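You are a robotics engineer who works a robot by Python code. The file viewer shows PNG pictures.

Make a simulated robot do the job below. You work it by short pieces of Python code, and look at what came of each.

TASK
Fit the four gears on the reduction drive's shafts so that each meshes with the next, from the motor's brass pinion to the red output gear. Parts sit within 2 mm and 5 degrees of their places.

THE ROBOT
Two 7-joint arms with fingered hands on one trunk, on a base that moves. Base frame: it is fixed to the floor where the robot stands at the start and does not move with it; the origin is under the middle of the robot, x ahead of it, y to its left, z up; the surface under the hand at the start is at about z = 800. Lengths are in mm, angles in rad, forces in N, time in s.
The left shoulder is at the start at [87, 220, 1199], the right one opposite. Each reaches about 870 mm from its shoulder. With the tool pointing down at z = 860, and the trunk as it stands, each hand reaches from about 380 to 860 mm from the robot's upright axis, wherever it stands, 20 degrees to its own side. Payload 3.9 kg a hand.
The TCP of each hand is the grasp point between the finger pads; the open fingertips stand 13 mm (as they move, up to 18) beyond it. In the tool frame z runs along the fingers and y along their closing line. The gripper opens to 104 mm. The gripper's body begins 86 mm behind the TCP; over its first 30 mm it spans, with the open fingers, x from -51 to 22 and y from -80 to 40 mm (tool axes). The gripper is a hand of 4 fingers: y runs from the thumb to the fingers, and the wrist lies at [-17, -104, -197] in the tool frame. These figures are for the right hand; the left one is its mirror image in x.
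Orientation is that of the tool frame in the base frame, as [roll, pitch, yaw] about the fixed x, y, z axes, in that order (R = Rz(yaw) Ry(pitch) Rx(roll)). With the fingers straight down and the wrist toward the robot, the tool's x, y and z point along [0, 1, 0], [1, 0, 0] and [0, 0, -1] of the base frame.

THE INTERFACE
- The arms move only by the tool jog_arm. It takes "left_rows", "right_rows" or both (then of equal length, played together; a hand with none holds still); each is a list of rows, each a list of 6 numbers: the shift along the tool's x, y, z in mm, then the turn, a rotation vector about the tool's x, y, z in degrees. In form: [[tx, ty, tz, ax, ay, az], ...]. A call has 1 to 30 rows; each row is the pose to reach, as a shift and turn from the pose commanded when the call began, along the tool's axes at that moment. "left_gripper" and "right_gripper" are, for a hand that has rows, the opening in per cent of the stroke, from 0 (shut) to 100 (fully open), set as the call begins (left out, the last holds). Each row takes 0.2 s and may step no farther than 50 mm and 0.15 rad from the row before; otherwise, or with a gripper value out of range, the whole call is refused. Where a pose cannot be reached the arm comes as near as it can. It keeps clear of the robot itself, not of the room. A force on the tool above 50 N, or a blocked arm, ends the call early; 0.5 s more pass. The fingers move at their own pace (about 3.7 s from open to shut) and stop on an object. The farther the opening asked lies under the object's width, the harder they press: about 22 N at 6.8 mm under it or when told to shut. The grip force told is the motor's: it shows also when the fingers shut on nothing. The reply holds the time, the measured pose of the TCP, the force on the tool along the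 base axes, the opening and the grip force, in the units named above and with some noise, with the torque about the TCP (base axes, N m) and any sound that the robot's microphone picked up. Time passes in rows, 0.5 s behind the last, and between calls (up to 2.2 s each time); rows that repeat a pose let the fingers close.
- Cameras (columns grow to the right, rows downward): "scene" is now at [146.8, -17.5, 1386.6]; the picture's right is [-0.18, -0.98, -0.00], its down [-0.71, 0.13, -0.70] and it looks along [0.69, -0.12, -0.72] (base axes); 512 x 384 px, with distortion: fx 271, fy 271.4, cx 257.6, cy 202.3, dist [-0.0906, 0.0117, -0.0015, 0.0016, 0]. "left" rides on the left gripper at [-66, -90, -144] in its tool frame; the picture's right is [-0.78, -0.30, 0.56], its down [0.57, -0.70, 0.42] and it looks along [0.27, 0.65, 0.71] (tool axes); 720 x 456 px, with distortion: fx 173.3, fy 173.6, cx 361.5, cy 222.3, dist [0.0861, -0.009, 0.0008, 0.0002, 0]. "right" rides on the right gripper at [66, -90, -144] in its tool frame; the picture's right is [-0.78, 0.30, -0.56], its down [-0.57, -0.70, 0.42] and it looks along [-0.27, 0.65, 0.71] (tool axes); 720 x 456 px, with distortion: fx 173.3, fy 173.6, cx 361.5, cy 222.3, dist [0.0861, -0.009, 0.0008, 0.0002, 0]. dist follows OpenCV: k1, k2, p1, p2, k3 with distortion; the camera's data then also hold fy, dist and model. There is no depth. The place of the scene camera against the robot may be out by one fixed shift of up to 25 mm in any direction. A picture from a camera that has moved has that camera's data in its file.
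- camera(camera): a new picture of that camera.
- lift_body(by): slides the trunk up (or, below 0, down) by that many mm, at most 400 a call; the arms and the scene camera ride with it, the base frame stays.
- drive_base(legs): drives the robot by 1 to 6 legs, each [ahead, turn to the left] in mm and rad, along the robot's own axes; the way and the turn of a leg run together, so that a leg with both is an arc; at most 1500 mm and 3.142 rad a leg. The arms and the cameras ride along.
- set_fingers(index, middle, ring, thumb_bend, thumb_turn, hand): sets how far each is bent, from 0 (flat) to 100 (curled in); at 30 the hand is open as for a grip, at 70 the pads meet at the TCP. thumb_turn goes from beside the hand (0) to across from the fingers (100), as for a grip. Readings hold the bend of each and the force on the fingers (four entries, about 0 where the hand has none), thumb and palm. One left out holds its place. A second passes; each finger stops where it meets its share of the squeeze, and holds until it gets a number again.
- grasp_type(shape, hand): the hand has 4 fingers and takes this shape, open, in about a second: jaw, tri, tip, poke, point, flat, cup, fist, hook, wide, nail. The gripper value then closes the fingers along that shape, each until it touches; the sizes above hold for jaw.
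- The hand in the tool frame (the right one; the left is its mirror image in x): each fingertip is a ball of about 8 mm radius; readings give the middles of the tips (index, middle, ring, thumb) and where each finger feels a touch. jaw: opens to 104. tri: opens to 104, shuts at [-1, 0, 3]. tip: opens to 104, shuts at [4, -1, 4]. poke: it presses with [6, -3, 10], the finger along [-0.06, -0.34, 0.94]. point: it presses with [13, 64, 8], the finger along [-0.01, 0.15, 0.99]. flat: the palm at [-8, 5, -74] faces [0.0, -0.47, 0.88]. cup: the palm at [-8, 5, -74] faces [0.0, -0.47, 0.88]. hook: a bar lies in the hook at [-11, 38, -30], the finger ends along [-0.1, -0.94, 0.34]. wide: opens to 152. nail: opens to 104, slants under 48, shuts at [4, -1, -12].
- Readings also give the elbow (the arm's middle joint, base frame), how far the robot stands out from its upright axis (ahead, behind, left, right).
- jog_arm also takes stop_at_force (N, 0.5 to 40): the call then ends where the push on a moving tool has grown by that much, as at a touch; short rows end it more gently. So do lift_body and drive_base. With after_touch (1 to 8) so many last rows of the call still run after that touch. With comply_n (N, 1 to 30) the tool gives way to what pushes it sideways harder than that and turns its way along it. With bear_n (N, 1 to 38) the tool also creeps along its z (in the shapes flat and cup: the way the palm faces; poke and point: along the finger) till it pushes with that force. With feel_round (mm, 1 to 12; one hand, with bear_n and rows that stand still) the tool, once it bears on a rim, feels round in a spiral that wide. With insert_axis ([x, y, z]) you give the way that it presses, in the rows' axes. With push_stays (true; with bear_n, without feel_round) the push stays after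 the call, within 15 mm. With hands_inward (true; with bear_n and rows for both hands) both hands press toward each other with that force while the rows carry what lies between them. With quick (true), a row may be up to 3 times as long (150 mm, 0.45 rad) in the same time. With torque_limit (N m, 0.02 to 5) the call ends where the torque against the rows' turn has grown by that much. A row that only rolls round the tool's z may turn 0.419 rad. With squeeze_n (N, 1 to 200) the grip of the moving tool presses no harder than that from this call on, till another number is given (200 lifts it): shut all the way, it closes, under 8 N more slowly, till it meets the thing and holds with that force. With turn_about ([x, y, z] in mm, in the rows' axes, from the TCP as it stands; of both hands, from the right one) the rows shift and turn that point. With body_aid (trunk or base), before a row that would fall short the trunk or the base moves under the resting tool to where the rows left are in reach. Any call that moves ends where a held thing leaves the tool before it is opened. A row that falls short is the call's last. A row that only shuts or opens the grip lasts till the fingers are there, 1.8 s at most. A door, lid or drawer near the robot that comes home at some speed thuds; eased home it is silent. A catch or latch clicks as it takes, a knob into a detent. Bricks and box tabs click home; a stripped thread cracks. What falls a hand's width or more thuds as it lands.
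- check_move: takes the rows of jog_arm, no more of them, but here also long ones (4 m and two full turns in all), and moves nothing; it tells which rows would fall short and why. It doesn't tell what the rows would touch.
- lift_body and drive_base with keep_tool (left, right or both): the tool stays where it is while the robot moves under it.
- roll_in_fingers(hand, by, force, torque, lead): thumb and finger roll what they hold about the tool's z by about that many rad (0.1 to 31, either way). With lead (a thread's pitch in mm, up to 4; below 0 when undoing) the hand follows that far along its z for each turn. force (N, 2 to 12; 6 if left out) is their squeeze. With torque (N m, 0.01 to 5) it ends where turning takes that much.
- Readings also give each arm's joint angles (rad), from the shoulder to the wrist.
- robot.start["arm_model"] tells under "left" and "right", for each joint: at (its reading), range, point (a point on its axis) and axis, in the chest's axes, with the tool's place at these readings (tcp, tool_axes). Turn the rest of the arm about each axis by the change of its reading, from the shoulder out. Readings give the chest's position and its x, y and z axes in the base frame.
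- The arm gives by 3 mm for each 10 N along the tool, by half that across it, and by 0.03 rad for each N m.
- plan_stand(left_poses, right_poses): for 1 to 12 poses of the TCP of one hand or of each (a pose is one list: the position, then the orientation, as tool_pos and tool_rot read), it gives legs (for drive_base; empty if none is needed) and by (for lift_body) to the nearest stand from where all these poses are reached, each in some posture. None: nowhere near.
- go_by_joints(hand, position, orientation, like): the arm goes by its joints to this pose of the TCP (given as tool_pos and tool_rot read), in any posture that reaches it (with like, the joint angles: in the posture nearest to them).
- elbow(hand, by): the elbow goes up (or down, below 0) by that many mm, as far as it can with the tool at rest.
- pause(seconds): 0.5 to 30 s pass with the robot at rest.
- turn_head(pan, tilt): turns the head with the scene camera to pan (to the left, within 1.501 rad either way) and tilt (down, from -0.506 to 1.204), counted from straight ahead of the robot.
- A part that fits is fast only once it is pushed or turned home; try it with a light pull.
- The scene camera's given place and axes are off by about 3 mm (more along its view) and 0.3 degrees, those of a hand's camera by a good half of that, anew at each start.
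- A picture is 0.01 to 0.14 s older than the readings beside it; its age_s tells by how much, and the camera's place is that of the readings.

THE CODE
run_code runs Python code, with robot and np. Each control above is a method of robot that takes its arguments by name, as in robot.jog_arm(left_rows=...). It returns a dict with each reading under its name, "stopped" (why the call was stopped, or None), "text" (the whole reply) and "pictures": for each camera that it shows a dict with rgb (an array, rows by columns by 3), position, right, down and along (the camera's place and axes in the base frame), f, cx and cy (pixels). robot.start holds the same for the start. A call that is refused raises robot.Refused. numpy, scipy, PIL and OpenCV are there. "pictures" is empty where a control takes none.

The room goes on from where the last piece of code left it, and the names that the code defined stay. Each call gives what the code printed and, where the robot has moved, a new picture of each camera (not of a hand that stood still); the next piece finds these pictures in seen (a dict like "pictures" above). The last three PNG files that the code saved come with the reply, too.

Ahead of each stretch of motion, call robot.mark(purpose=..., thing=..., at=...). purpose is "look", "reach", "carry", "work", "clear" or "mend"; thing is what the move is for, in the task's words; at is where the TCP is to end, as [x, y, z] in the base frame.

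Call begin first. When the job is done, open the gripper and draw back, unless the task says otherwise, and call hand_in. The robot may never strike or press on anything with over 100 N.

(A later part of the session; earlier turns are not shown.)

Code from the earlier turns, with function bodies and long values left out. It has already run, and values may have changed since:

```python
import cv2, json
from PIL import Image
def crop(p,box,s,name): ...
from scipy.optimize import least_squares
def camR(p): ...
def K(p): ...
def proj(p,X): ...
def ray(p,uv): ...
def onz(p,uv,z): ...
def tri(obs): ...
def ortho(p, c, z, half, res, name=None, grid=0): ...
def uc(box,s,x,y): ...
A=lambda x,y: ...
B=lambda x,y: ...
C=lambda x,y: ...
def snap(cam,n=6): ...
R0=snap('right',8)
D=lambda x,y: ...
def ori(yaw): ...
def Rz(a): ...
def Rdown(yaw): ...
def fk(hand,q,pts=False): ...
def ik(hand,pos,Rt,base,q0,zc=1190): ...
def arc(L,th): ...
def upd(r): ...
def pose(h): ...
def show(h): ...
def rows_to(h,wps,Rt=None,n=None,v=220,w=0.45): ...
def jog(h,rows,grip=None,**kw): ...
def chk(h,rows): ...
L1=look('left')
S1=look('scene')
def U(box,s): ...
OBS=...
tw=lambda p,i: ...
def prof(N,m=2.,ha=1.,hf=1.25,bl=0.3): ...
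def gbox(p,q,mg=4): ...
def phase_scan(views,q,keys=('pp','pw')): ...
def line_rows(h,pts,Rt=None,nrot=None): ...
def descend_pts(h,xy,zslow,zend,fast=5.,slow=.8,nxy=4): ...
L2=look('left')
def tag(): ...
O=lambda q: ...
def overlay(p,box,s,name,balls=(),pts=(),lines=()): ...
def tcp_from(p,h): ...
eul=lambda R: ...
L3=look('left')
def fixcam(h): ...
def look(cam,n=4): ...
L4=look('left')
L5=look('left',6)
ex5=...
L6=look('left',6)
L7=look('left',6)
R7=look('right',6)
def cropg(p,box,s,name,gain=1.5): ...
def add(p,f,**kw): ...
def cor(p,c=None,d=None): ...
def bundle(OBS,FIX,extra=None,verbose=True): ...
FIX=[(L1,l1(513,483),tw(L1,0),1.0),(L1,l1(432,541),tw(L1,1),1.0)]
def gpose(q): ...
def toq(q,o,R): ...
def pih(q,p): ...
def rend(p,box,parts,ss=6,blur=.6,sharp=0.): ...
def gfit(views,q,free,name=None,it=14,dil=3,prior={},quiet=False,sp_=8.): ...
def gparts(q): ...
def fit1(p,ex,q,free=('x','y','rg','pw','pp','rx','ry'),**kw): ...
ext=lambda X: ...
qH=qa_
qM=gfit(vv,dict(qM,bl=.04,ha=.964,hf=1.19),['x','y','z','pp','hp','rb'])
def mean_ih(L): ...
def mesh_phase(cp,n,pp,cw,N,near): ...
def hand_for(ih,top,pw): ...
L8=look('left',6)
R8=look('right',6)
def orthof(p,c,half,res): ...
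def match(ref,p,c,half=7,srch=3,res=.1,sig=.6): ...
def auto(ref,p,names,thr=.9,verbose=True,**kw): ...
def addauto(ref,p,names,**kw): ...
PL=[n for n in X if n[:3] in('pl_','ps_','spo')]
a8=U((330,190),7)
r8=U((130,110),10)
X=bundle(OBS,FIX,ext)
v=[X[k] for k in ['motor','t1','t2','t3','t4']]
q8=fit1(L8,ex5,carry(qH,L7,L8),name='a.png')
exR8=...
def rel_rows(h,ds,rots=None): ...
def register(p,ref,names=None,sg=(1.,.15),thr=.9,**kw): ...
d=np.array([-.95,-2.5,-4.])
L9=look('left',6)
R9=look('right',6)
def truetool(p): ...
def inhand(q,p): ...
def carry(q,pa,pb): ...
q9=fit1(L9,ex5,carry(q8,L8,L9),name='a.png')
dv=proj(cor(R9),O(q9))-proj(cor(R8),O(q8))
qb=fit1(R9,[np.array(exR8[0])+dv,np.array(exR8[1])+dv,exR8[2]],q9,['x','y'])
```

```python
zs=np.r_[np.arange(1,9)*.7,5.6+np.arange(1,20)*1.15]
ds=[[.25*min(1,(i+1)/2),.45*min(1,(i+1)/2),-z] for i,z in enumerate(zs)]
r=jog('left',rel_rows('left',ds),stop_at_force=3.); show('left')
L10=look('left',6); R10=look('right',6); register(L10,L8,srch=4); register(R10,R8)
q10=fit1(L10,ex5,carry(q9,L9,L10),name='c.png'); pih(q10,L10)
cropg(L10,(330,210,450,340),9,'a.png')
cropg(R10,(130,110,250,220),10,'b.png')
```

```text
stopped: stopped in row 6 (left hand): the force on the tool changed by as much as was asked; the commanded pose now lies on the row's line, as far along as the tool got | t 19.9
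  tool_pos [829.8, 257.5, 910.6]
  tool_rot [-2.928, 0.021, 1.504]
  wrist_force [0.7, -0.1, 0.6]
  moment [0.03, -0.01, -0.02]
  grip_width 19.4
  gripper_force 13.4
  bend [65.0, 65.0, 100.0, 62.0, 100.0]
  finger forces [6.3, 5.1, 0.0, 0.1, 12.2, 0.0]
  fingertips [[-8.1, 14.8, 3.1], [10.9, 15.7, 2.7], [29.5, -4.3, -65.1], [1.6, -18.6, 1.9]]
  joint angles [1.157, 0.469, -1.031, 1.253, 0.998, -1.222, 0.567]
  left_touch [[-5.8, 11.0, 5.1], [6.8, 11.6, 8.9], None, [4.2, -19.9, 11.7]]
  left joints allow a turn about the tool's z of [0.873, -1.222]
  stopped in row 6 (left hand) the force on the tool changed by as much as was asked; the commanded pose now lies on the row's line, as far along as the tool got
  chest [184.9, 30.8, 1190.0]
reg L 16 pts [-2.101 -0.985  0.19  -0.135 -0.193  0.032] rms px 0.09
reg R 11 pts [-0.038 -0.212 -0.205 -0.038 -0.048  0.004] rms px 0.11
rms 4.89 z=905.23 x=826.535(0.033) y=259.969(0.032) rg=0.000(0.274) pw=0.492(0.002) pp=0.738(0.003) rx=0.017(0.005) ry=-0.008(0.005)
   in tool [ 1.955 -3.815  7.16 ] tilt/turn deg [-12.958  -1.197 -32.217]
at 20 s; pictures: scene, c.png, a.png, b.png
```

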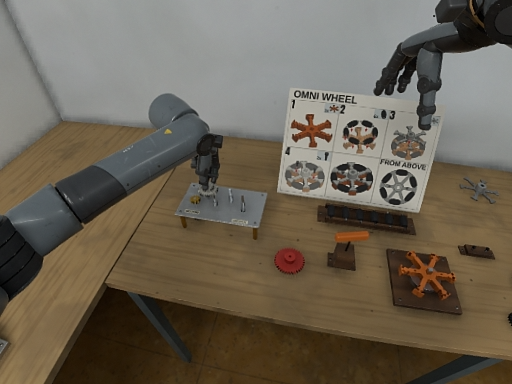

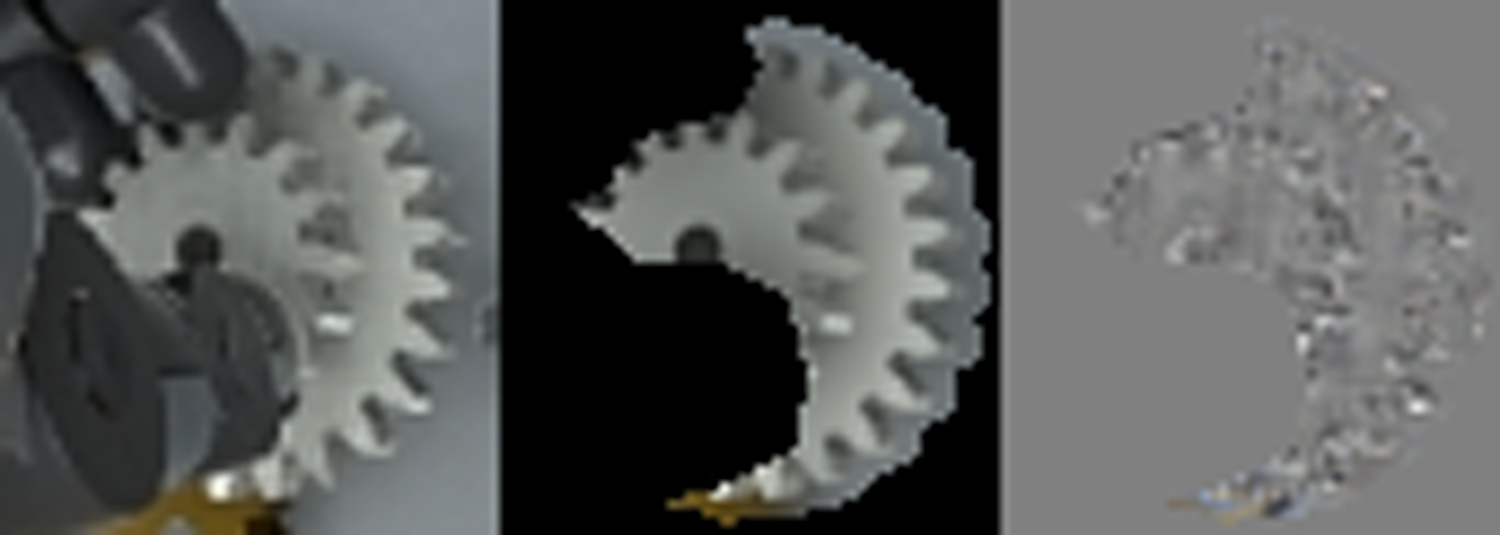

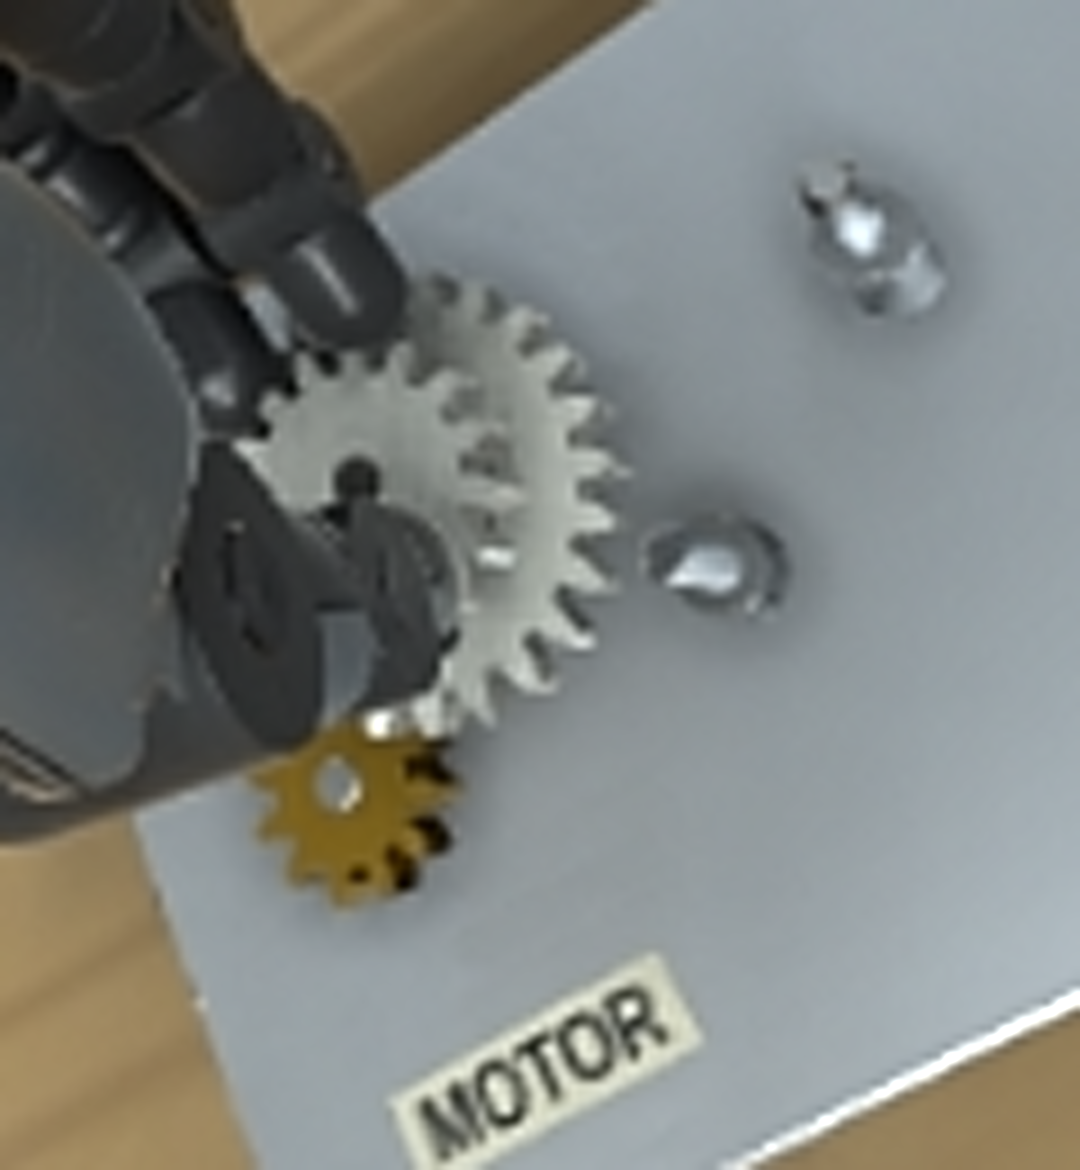

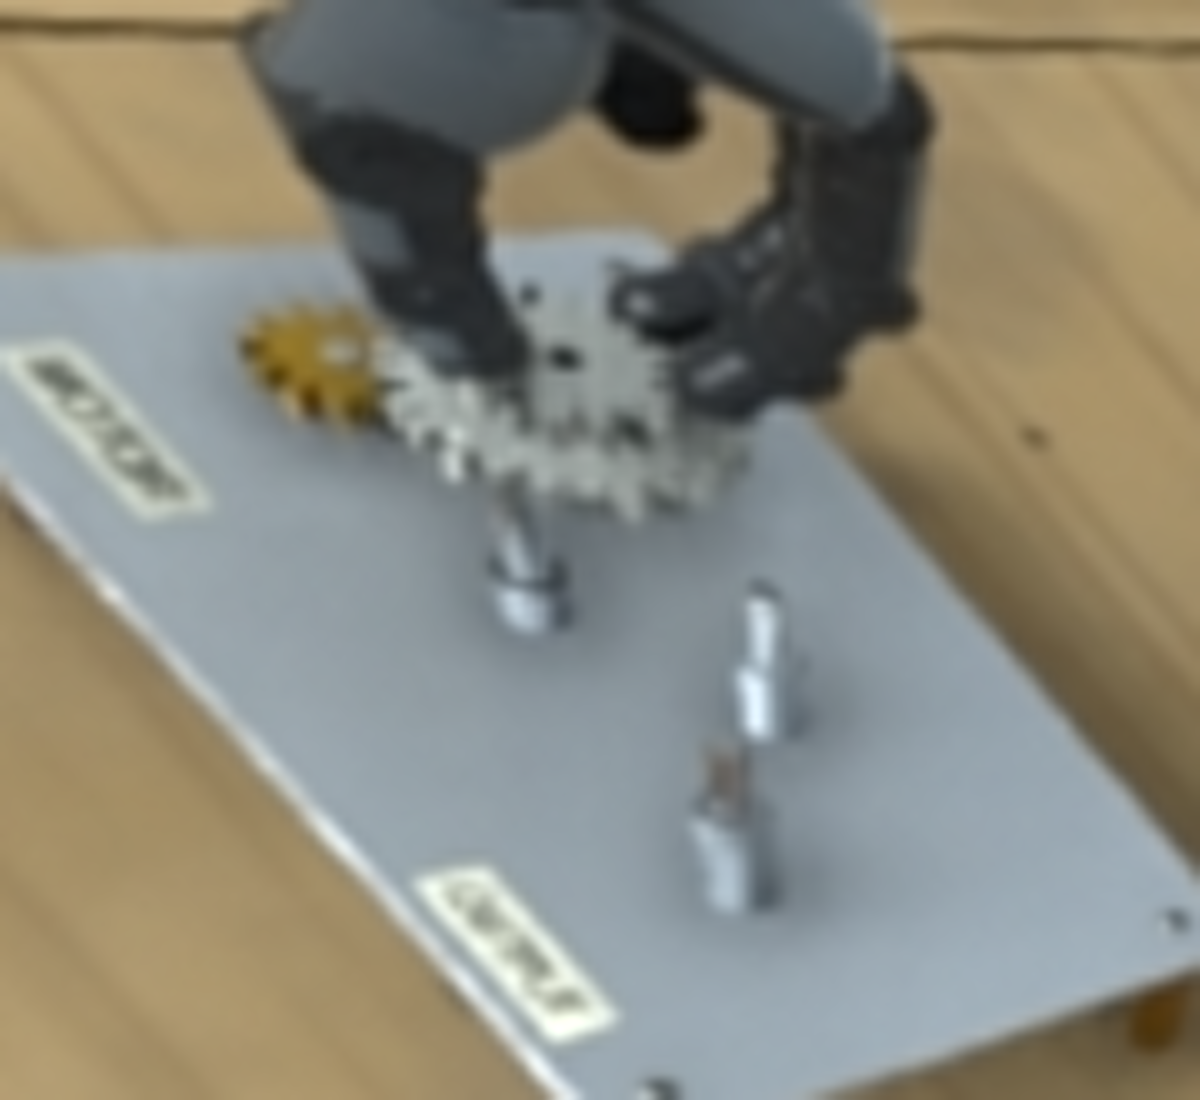

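```python
def sideview(p,c,z0,z1,half=10,res=.05,gain=1.6):
    p=cor(p); d=np.array([c[0],c[1],0])-[*p['position'][:2],0]; d/=np.linalg.norm(d); rt=np.array([d[1],-d[0],0])
    us=np.arange(-half,half+1e-6,res); zs=np.arange(z1,z0,-res)
    G=np.array([c[0],c[1],0])+us[None,:,None]*rt+zs[:,None,None]*np.array([0,0,1.])
    m=proj(p,G).astype(np.float32); o=np.clip(gain*cv2.remap(p['f32'],m[...,0],m[...,1],cv2.INTER_CUBIC),0,255).astype(np.uint8)
    for u in (-3,0,3):
        j=int(round((u+half)/res)); o[::6,j]=(255,0,0)
    for z in range(int(np.ceil(z0/5)*5),int(z1),5):
        i=int((z1-z)/res); cv2.line(o,(0,i),(15,i),(255,255,0),1); cv2.putText(o,str(z),(16,i+4),0,.4,(255,255,0),1)
    cv2.putText(o,'r=(%.2f,%.2f)'%(rt[0],rt[1]),(60,15),0,.5,(255,0,0),1)
    return o
def topview(p,c,half=9,res=.05,rs=(3,),gain=1.6):
    o=np.clip(gain*orthof(cor(p),c,half,res),0,255).astype(np.uint8); k=int(round(half/res))
    for r_ in rs: cv2.circle(o,(k,k),int(r_/res),(255,0,0),1)
    cv2.drawMarker(o,(k,k),(255,0,0),cv2.MARKER_CROSS,9,1); return o
c=[826.3,261.15]
Image.fromarray(np.hstack([sideview(p,c,852,895,9) for p in (L7,L6,R7,S1)])).save('a.png')
Image.fromarray(np.vstack([np.hstack([topview(L7,[*c,863.5],rs=(6,)),topview(L7,[*c,886.5]),topview(R7,[*c,863.5],rs=(6,)),topview(R7,[*c,886.5])]),
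 np.hstack([topview(L10,[*X['t2'][:2],873.5],rs=(6,)),topview(L10,[*X['t2'][:2],896.5]),topview(L10,[*X['t4'][:2],893.5],rs=(6,)),topview(L10,[*X['t4'][:2],916.5])])])).save('b.png')
Image.fromarray(np.hstack([sideview(L6,X['t4'],885,925,9),sideview(R0,X['t4'],885,925,9),sideview(L6,X['t3'],875,915,9),sideview(R8,X['t3'],875,915,9)])).save('c.png')
qM=gfit([(cor(L7),[]),(cor(L6),[])],dict(qM,x=807.2,y=293.3,z=872),['x','y','z','pp'])
```

```text
rms 7.17 z=872.16 x=807.212(0.067) y=293.237(0.066) z=872.163(0.107) pp=0.477(0.004)
at 20 s; pictures: a.png, b.png, c.png
```

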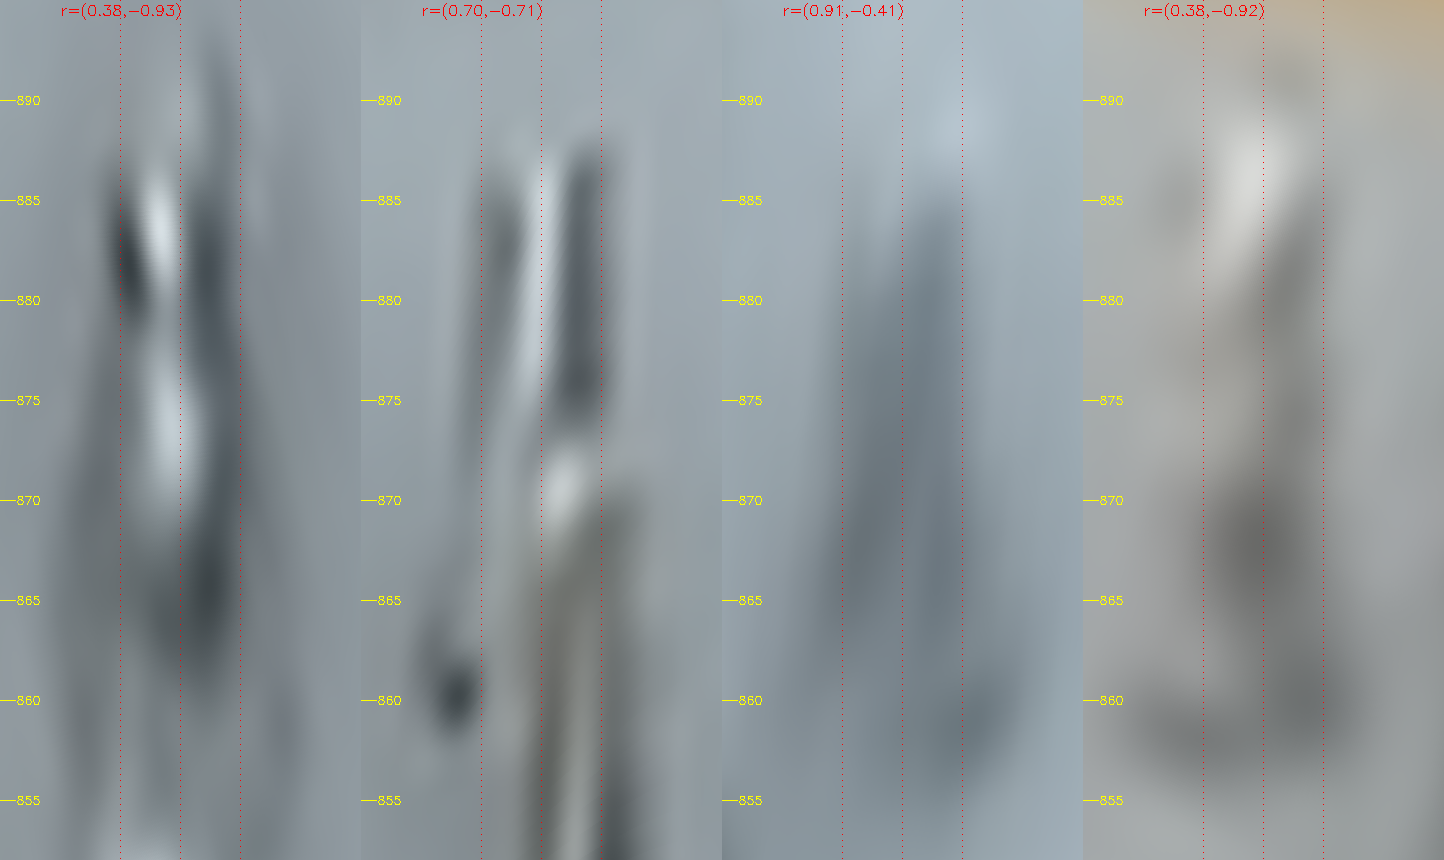

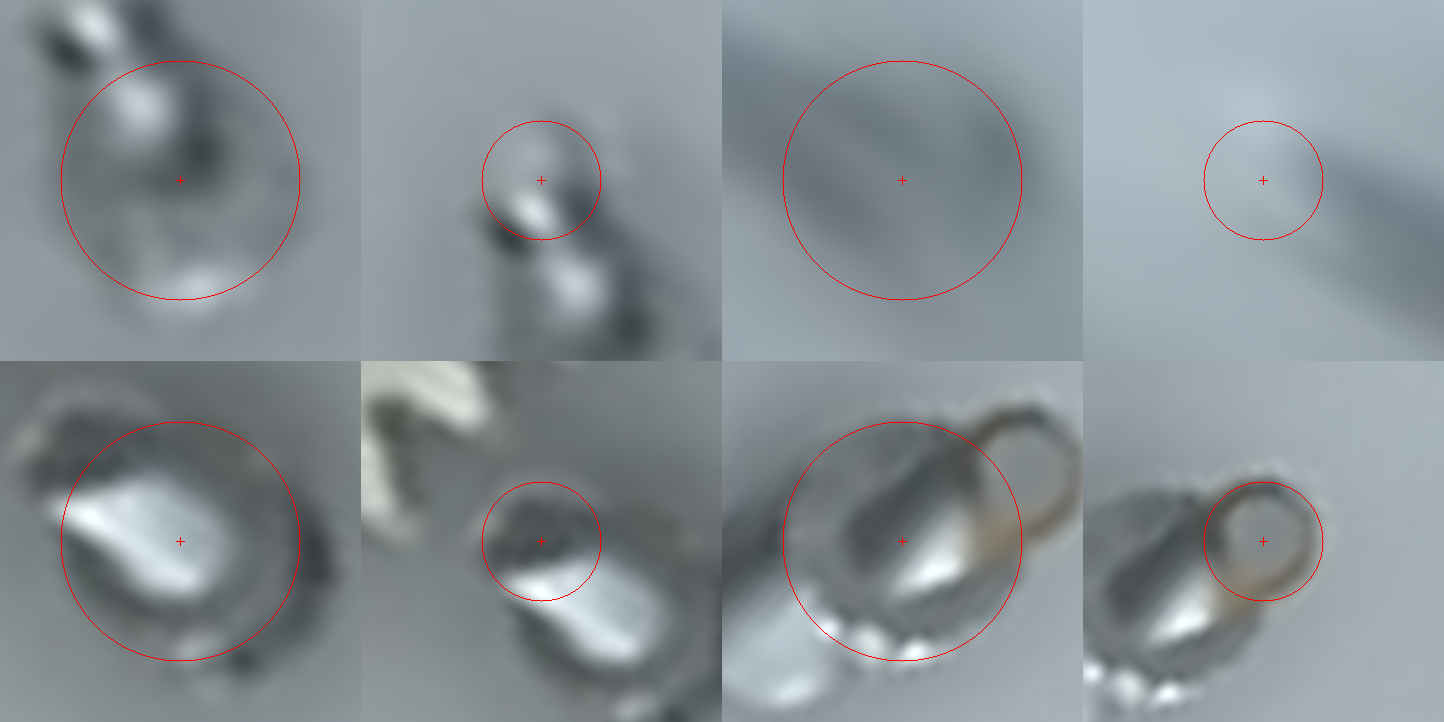

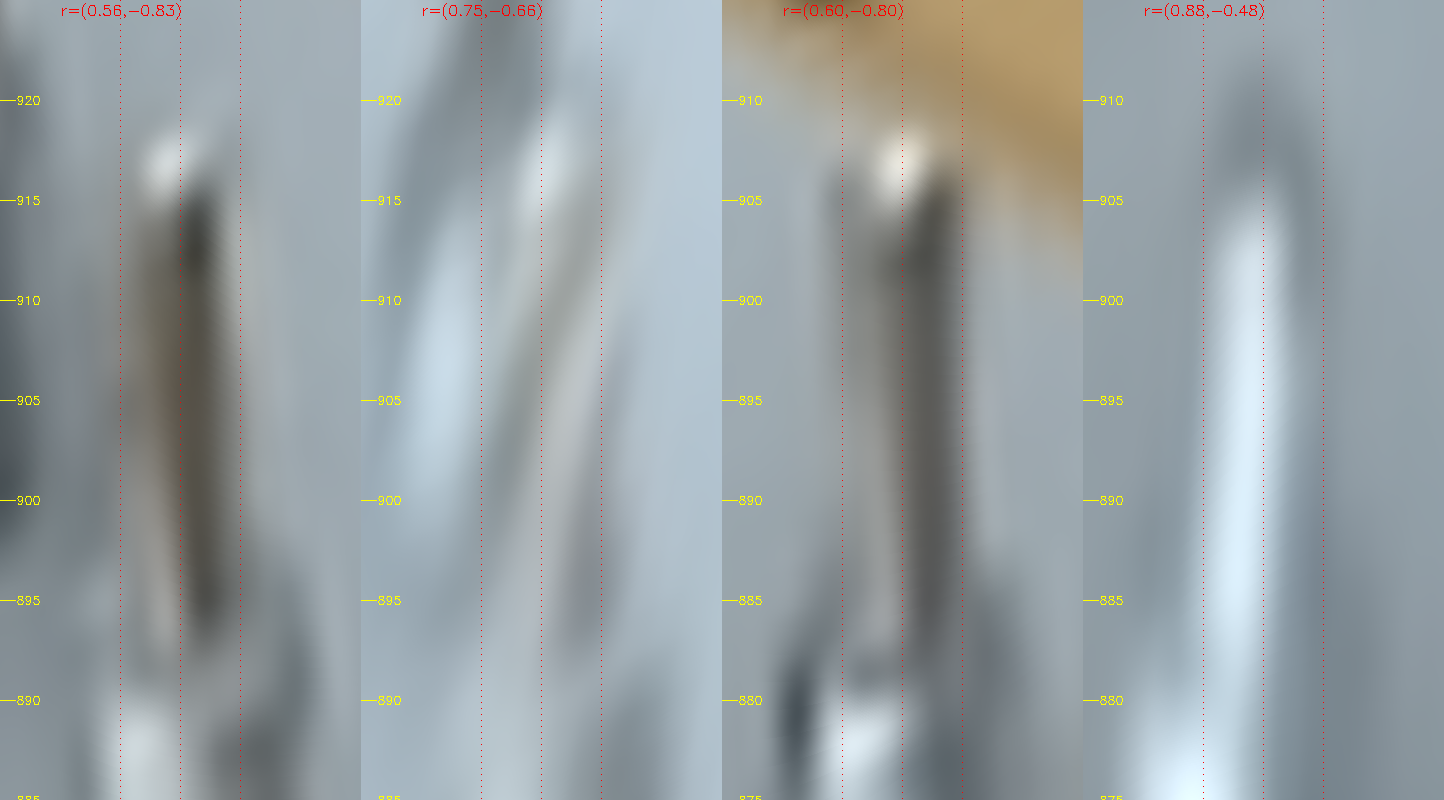

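```python
e=np.array([-.65,1.1])
ds=[[*(e*.3),-.2],[*(e*.6),-.35],[*(e*.85),-.5],[*e,-.7],[*e,-1.]]+[[*e,-1-.6*i] for i in range(1,6)]+[[*e,-4-1.15*i] for i in range(1,20)]
r=jog('left',rel_rows('left',ds),stop_at_force=4.); show('left')
L11=look('left',6); R11=look('right',6); register(L11,L8,srch=4); register(R11,R8)
q11=fit1(L11,ex5,carry(q10,L10,L11),name='c.png'); pih(q11,L11)
cropg(L11,(330,210,450,340),9,'a.png')
cropg(R11,(130,110,250,220),10,'b.png')
```

```text
stopped: stopped in row 8 (left hand): the force on the tool changed by as much as was asked; the commanded pose now lies on the row's line, as far along as the tool got | t 22.0
  tool_pos [829.3, 258.4, 910.4]
  tool_rot [-2.928, 0.021, 1.504]
  wrist_force [0.2, -0.6, 0.5]
  moment [0.02, 0.0, -0.02]
  grip_width 19.4
  gripper_force 14.6
  bend [65.0, 65.0, 100.0, 62.0, 100.0]
  finger forces [6.9, 5.2, 0.1, 0.1, 11.9, 0.0]
  fingertips [[-8.3, 14.9, 3.7], [10.9, 15.7, 2.7], [29.5, -4.3, -65.1], [1.6, -18.6, 1.9]]
  joint angles [1.155, 0.473, -1.03, 1.258, 0.997, -1.223, 0.569]
  left_touch [[-5.4, 10.9, 6.6], [6.5, 10.7, 8.7], None, [4.3, -18.5, 10.9]]
  left joints allow a turn about the tool's z of [0.873, -1.222]
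  stopped in row 8 (left hand) the force on the tool changed by as much as was asked; the commanded pose now lies on the row's line, as far along as the tool got
  chest [184.8, 30.7, 1189.9]
reg L 16 pts [-1.777 -1.072 -0.107 -0.161 -0.226  0.041] rms px 0.08
reg R 11 pts [-0.025 -0.178 -0.127 -0.04  -0.039  0.003] rms px 0.11
rms 5.10 z=905.11 x=825.848(0.033) y=260.414(0.031) rg=0.000(0.279) pw=0.492(0.002) pp=0.739(0.003) rx=0.017(0.005) ry=-0.007(0.005)
   in tool [ 1.996 -3.785  7.161] tilt/turn deg [-12.915  -1.128 -32.232]
at 22 s; pictures: scene, c.png, a.png, b.png
```

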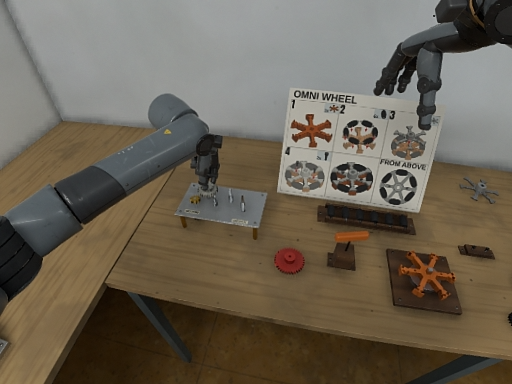

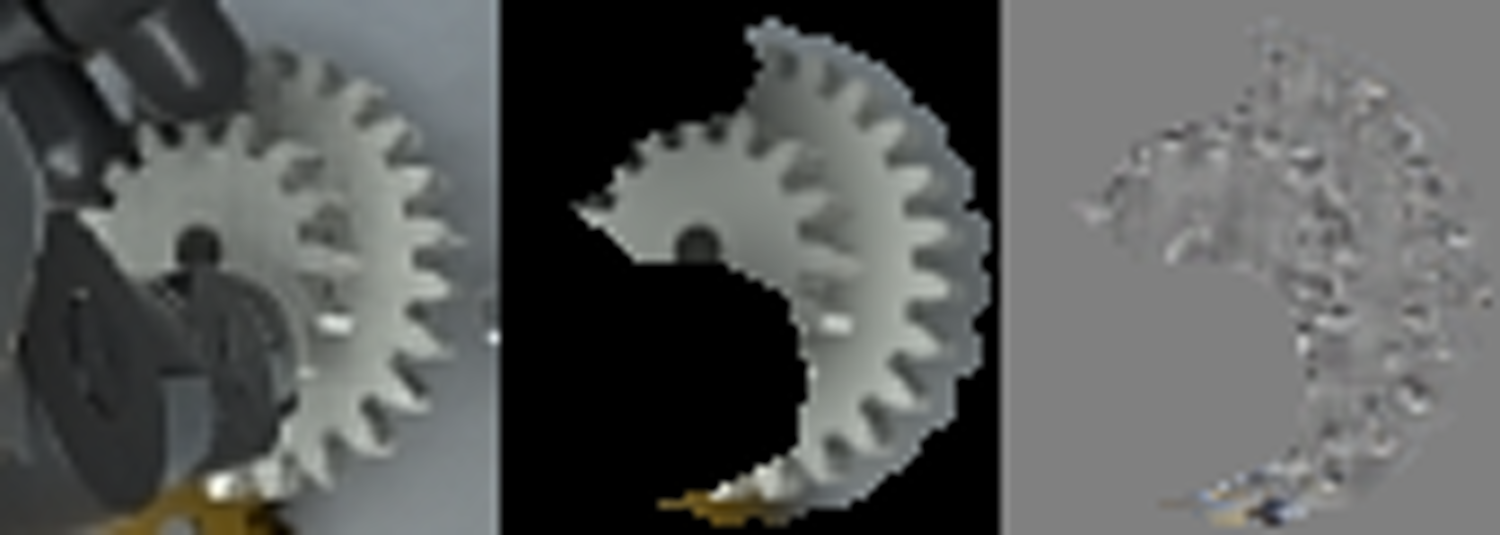

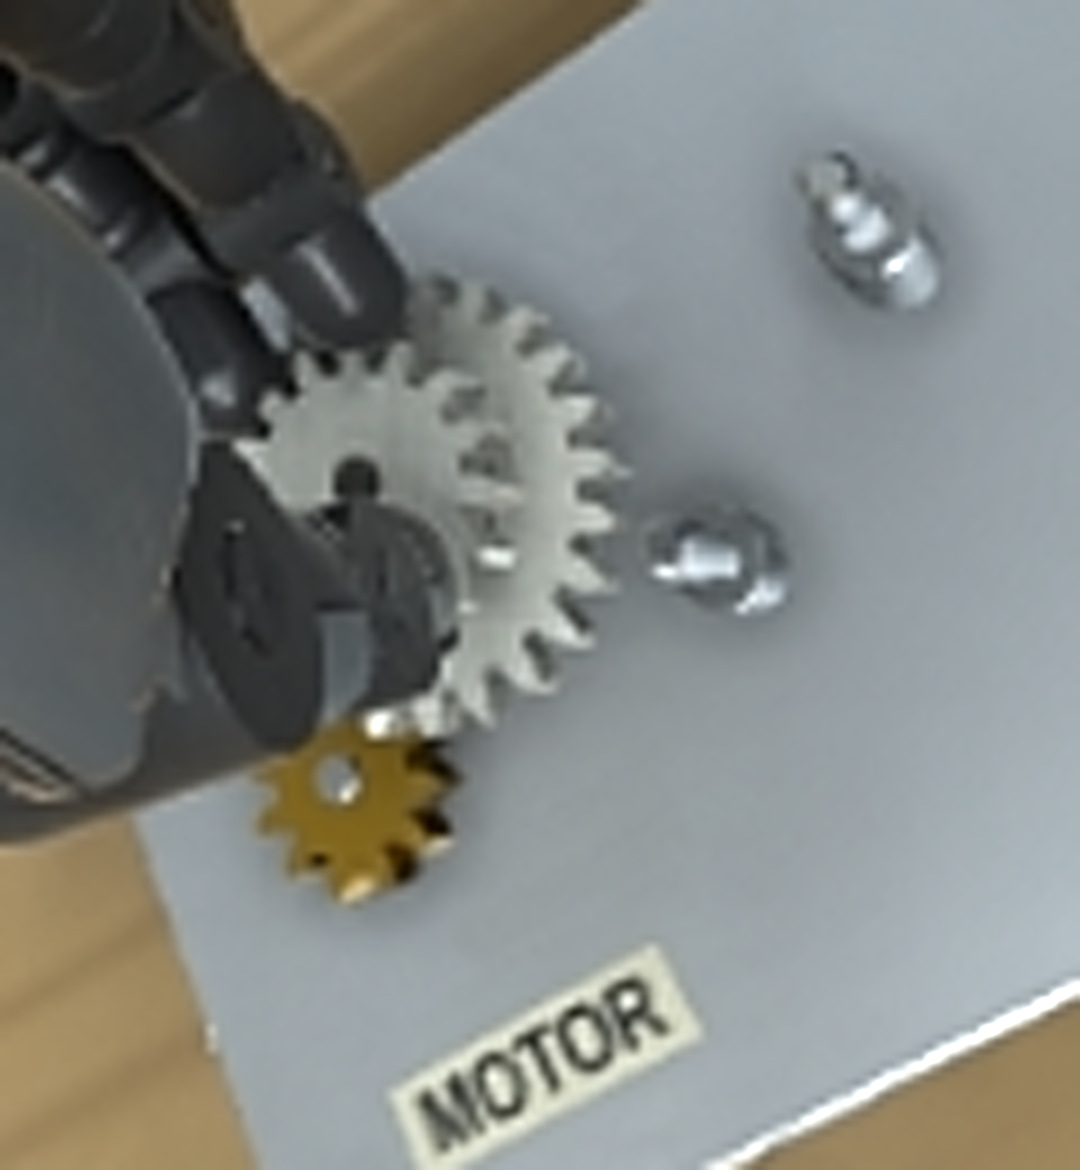

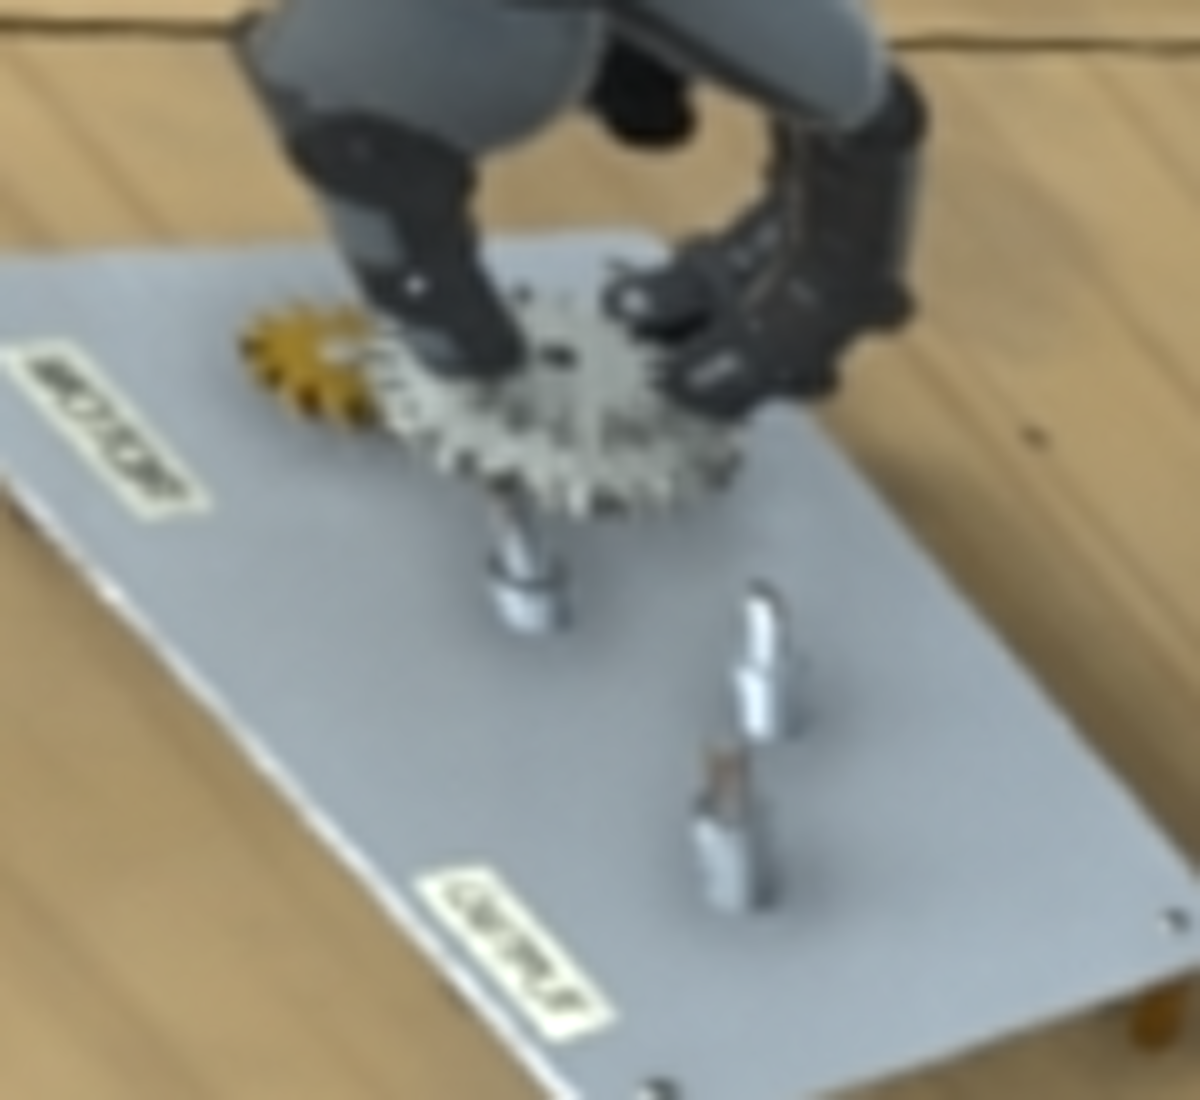

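```python
robot.mark(purpose='work',thing='white gear onto the first shaft',at=[829.5,259,887])
e=np.array([.2,.95])
ds=[[*(e*k),-z] for k,z in zip([.1,.25,.4,.55,.7,.85,1,1],[.4,.7,.8,.9,1.,1.1,1.2,1.4])]+[[*(e*.9),-1.4-.6*i] for i in range(1,5)]+[[*(e*.8),-3.8-1.2*i] for i in range(1,19)]
r=jog('left',rel_rows('left',ds),stop_at_force=5.5); show('left')
L12=look('left',6); R12=look('right',6); register(L12,L8,srch=4); register(R12,R8)
q12=fit1(L12,ex5,carry(q11,L11,L12)); pih(q12,L12)
cropg(L12,(330,210,450,340),9,'a.png')
cropg(R12,(130,110,250,220),10,'b.png')
```

```text
stopped: stopped in row 26 (left hand): the force on the tool changed by as much as was asked; the commanded pose now lies on the row's line, as far along as the tool got | t 27.7
  tool_pos [830.6, 259.7, 894.7]
  tool_rot [-2.928, 0.022, 1.502]
  wrist_force [0.5, 0.5, 0.9]
  moment [0.02, 0.02, 0.02]
  grip_width 19.2
  gripper_force 14.5
  bend [65.0, 65.0, 100.0, 62.0, 100.0]
  finger forces [6.0, 5.3, 0.0, 0.0, 12.6, 0.0]
  fingertips [[-8.5, 15.2, 3.7], [10.9, 15.7, 2.7], [29.5, -4.3, -65.1], [1.6, -18.6, 1.9]]
  joint angles [1.138, 0.456, -1.04, 1.23, 0.981, -1.197, 0.56]
  left_touch [[-5.9, 10.6, 5.3], [7.6, 11.1, 6.7], None, [3.9, -19.2, 11.0]]
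  left joints allow a turn about the tool's z of [0.873, -1.222]
  stopped in row 26 (left hand) the force on the tool changed by as much as was asked; the commanded pose now lies on the row's line, as far along as the tool got
  chest [184.8, 30.9, 1189.9]
reg L 16 pts [-0.769 -1.236  0.049 -0.003 -0.132  0.103] rms px 0.08
reg R 11 pts [ 0.019 -0.141 -0.113 -0.048 -0.039  0.022] rms px 0.11
rms 5.88 z=889.02 x=826.701(0.040) y=261.520(0.040) rg=0.000(0.367) pw=0.501(0.003) pp=0.751(0.003) rx=0.032(0.007) ry=-0.013(0.007)
   in tool [ 2.168 -3.715  7.037] tilt/turn deg [-13.472  -0.497 -32.81 ]
at 28 s; pictures: scene, left, a.png, b.png
```

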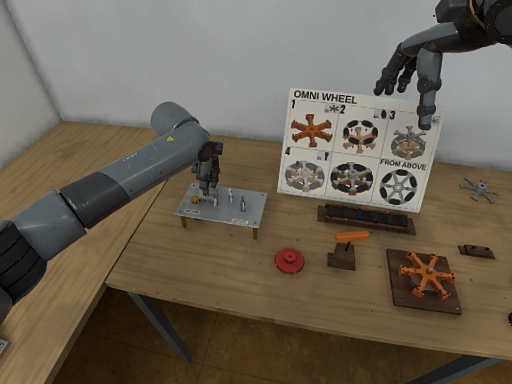

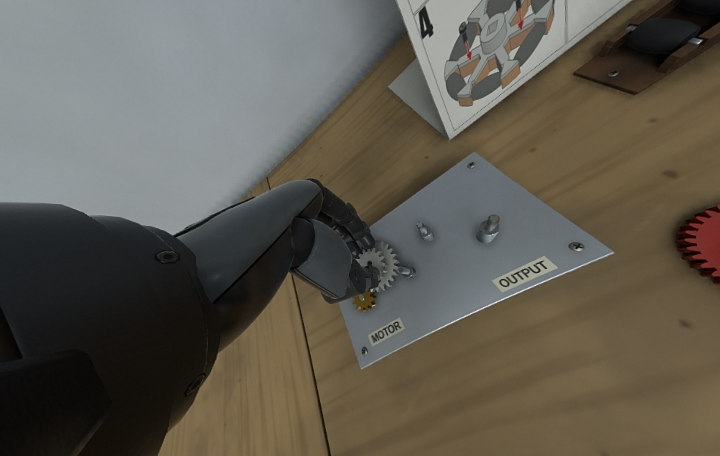

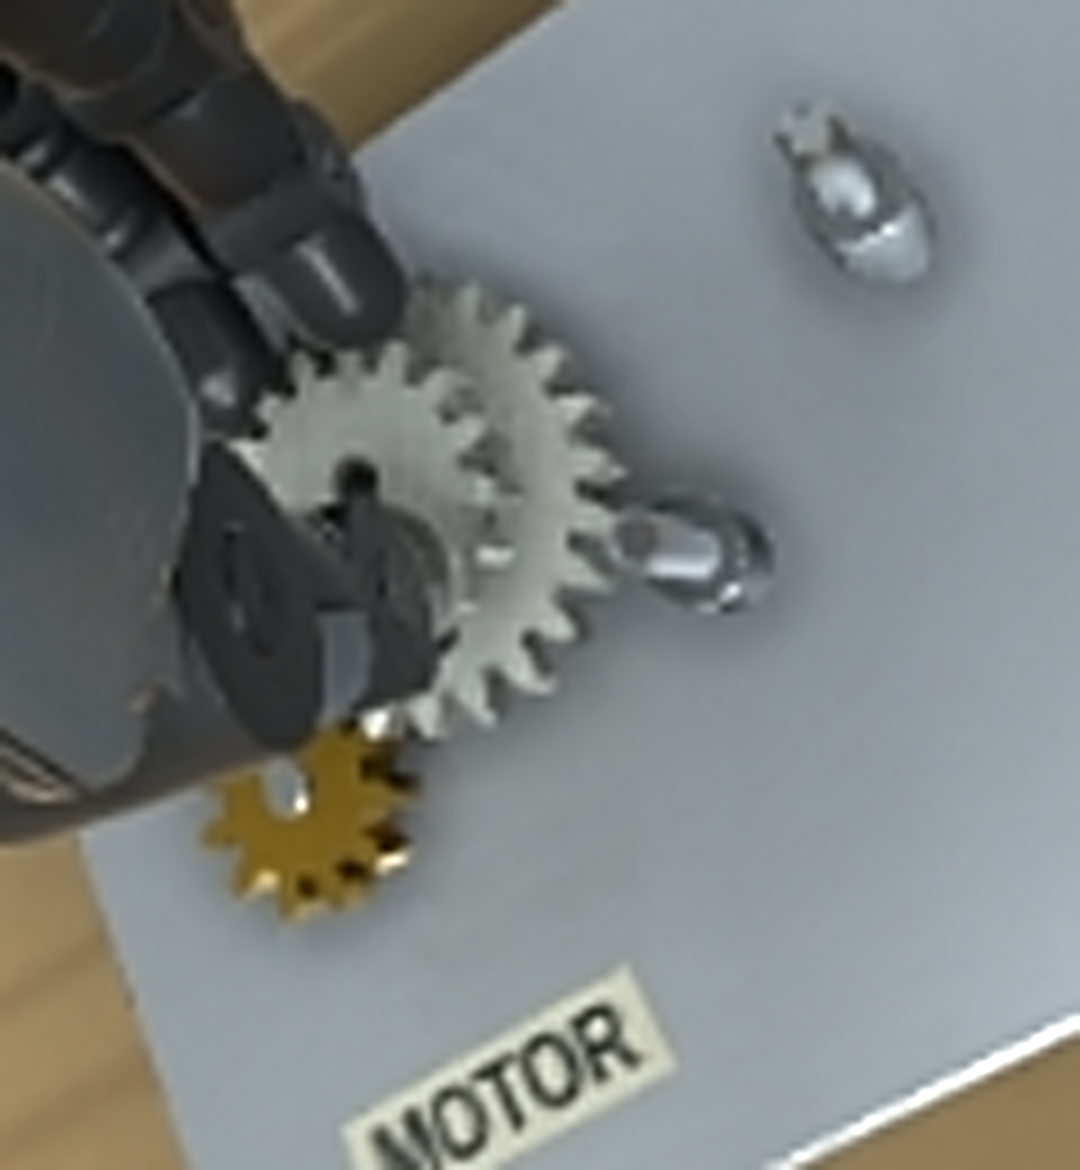

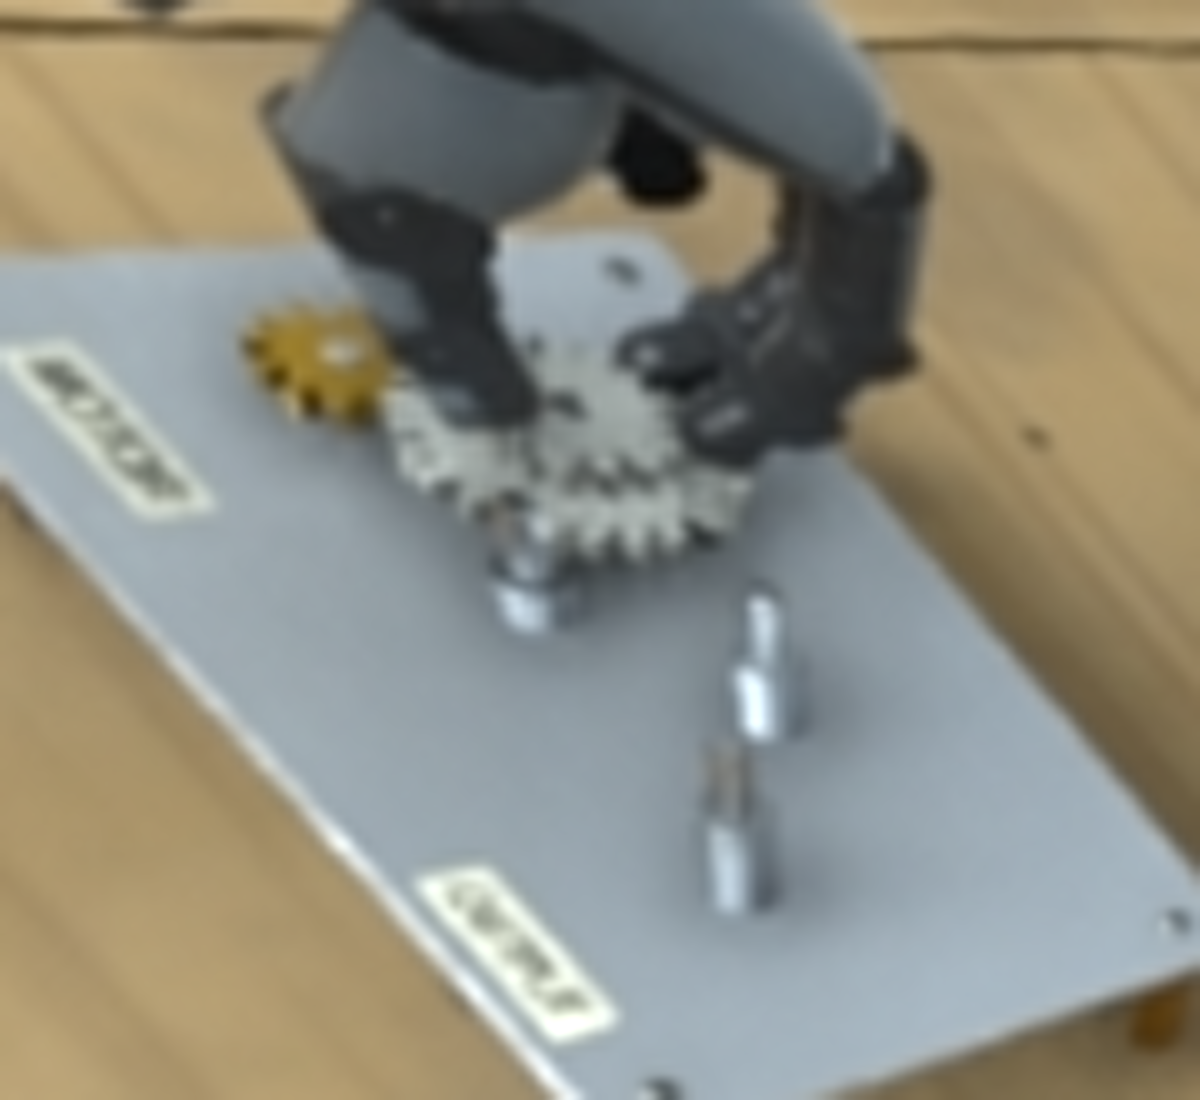

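```python
l12=U((330,210),9)
exM=[[l12(*a) for a in [(100,830),(290,762),(330,735),(380,745),(450,750),(480,600),(100,600)]]]
qm12=fit1(L12,exM,dict(qM,hs=2.,rb=2.8),['x','y','pp','hs'],name='a.png')
qm8=fit1(L8,exM,dict(qM,hs=2.,rb=2.8),['x','y','pp','hs'])
qm11=fit1(L11,exM,dict(qM,hs=2.,rb=2.8),['x','y','pp','hs'])
o,R=gpose(q12); b=o-18*R[:,2]; print(b)
for qm in (qM,qm8,qm11,qm12): print(mesh_phase(O(qm),12,qm['pp'],b,25,q12['pw'])-q12['pw'],mesh_phase(O(qm),12,qm['pp'],o,25,q12['pw'])-q12['pw'],np.linalg.norm((O(qm)-b)[:2]))
```

```text
rms 6.76 z=872.16 x=807.222(0.046) y=293.219(0.081) pp=0.468(0.005) hs=1.642(0.298)
rms 9.68 z=872.16 x=807.154(0.077) y=293.135(0.118) pp=0.466(0.008) hs=2.190(0.521)
rms 7.88 z=872.16 x=807.297(0.068) y=293.183(0.095) pp=0.469(0.007) hs=2.272(0.465)
[826.932 262.089 871.029]
0.04245000698192769 0.022603011280041385 36.86552924336115
0.05153178654609636 0.03161443953308185 36.80988453055774
0.04420314704357786 0.024324327581479177 36.77410665022478
0.04646479398100334 0.026606335612273324 36.84474261364307
at 28 s; pictures: a.png
```

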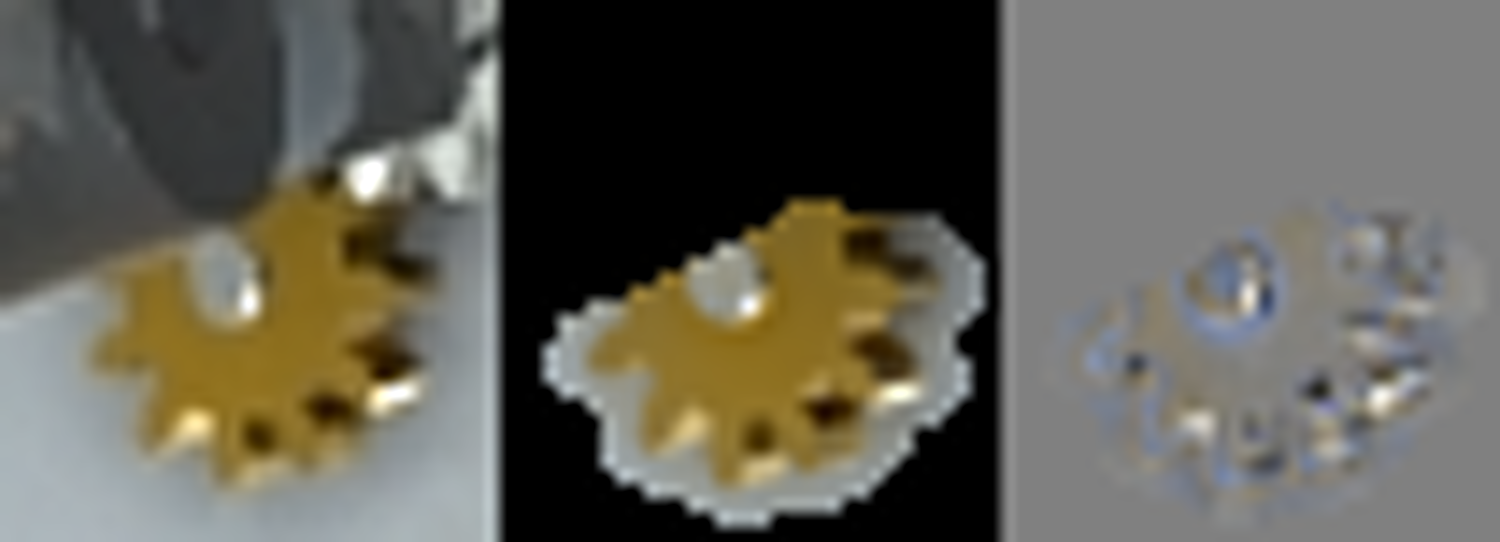

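```python
ta=inhand(q12,L12); piv=ta[0]-9*ta[1][:,2]
zs=[-.1,-.1,0,.3,.6,.9,1.3]+[1.3+.8*i for i in range(1,13)]
an=[.5,1.,1.5,1.8,2.1,2.3,2.4]+[2.4]*12
rows=rel_rows('left',[[0,0,-z] for z in zs],[[0,0,np.radians(a)] for a in an])
r=jog('left',rows,stop_at_force=5.5,turn_about=[float(x) for x in piv]); show('left')
L13=look('left',6); R13=look('right',6); register(L13,L8,srch=4); register(R13,R8)
ex13=ex5+[[l12(*a) for a in [(560,490),(700,490),(700,600),(560,600)]]]
q13=fit1(L13,ex13,carry(q12,L12,L13)); pih(q13,L13)
cropg(L13,(330,210,450,340),9,'a.png')
cropg(R13,(130,110,250,220),10,'b.png')
```

```text
stopped: stopped in row 19 (left hand): the force on the tool changed by as much as was asked; the commanded pose now lies on the row's line, as far along as the tool got | t 32.0
  tool_pos [829.3, 258.5, 888.2]
  tool_rot [-2.931, 0.022, 1.541]
  wrist_force [1.8, 1.4, 2.0]
  moment [-0.02, 0.0, -0.02]
  grip_width 19.3
  gripper_force 13.7
  bend [64.0, 64.0, 100.0, 62.0, 100.0]
  finger forces [7.5, 6.1, 0.1, 0.0, 12.6, 0.0]
  fingertips [[-8.3, 16.5, 3.3], [11.3, 16.2, 3.4], [29.5, -4.3, -65.1], [1.6, -18.6, 1.9]]
  joint angles [1.122, 0.454, -1.042, 1.236, 0.953, -1.194, 0.606]
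  left_touch [[-5.8, 12.2, 5.1], [7.7, 11.8, 7.2], None, [3.3, -19.2, 11.2]]
  left joints allow a turn about the tool's z of [0.873, -1.222]
  stopped in row 19 (left hand) the force on the tool changed by as much as was asked; the commanded pose now lies on the row's line, as far along as the tool got
  chest [185.2, 30.9, 1189.9]
reg L 15 pts [-1.799 -0.696  0.474 -0.102 -0.074  0.02 ] rms px 0.11
reg R 11 pts [ 0.24  -0.058 -0.255 -0.029 -0.015  0.003] rms px 0.06
rms 6.02 z=882.87 x=826.522(0.044) y=261.505(0.046) rg=0.000(0.388) pw=0.532(0.003) pp=0.778(0.004) rx=0.015(0.007) ry=0.005(0.007)
   in tool [ 2.274 -3.226  6.658] tilt/turn deg [-12.001  -1.15  -32.35 ]
at 32 s; pictures: scene, left, a.png, b.png
```

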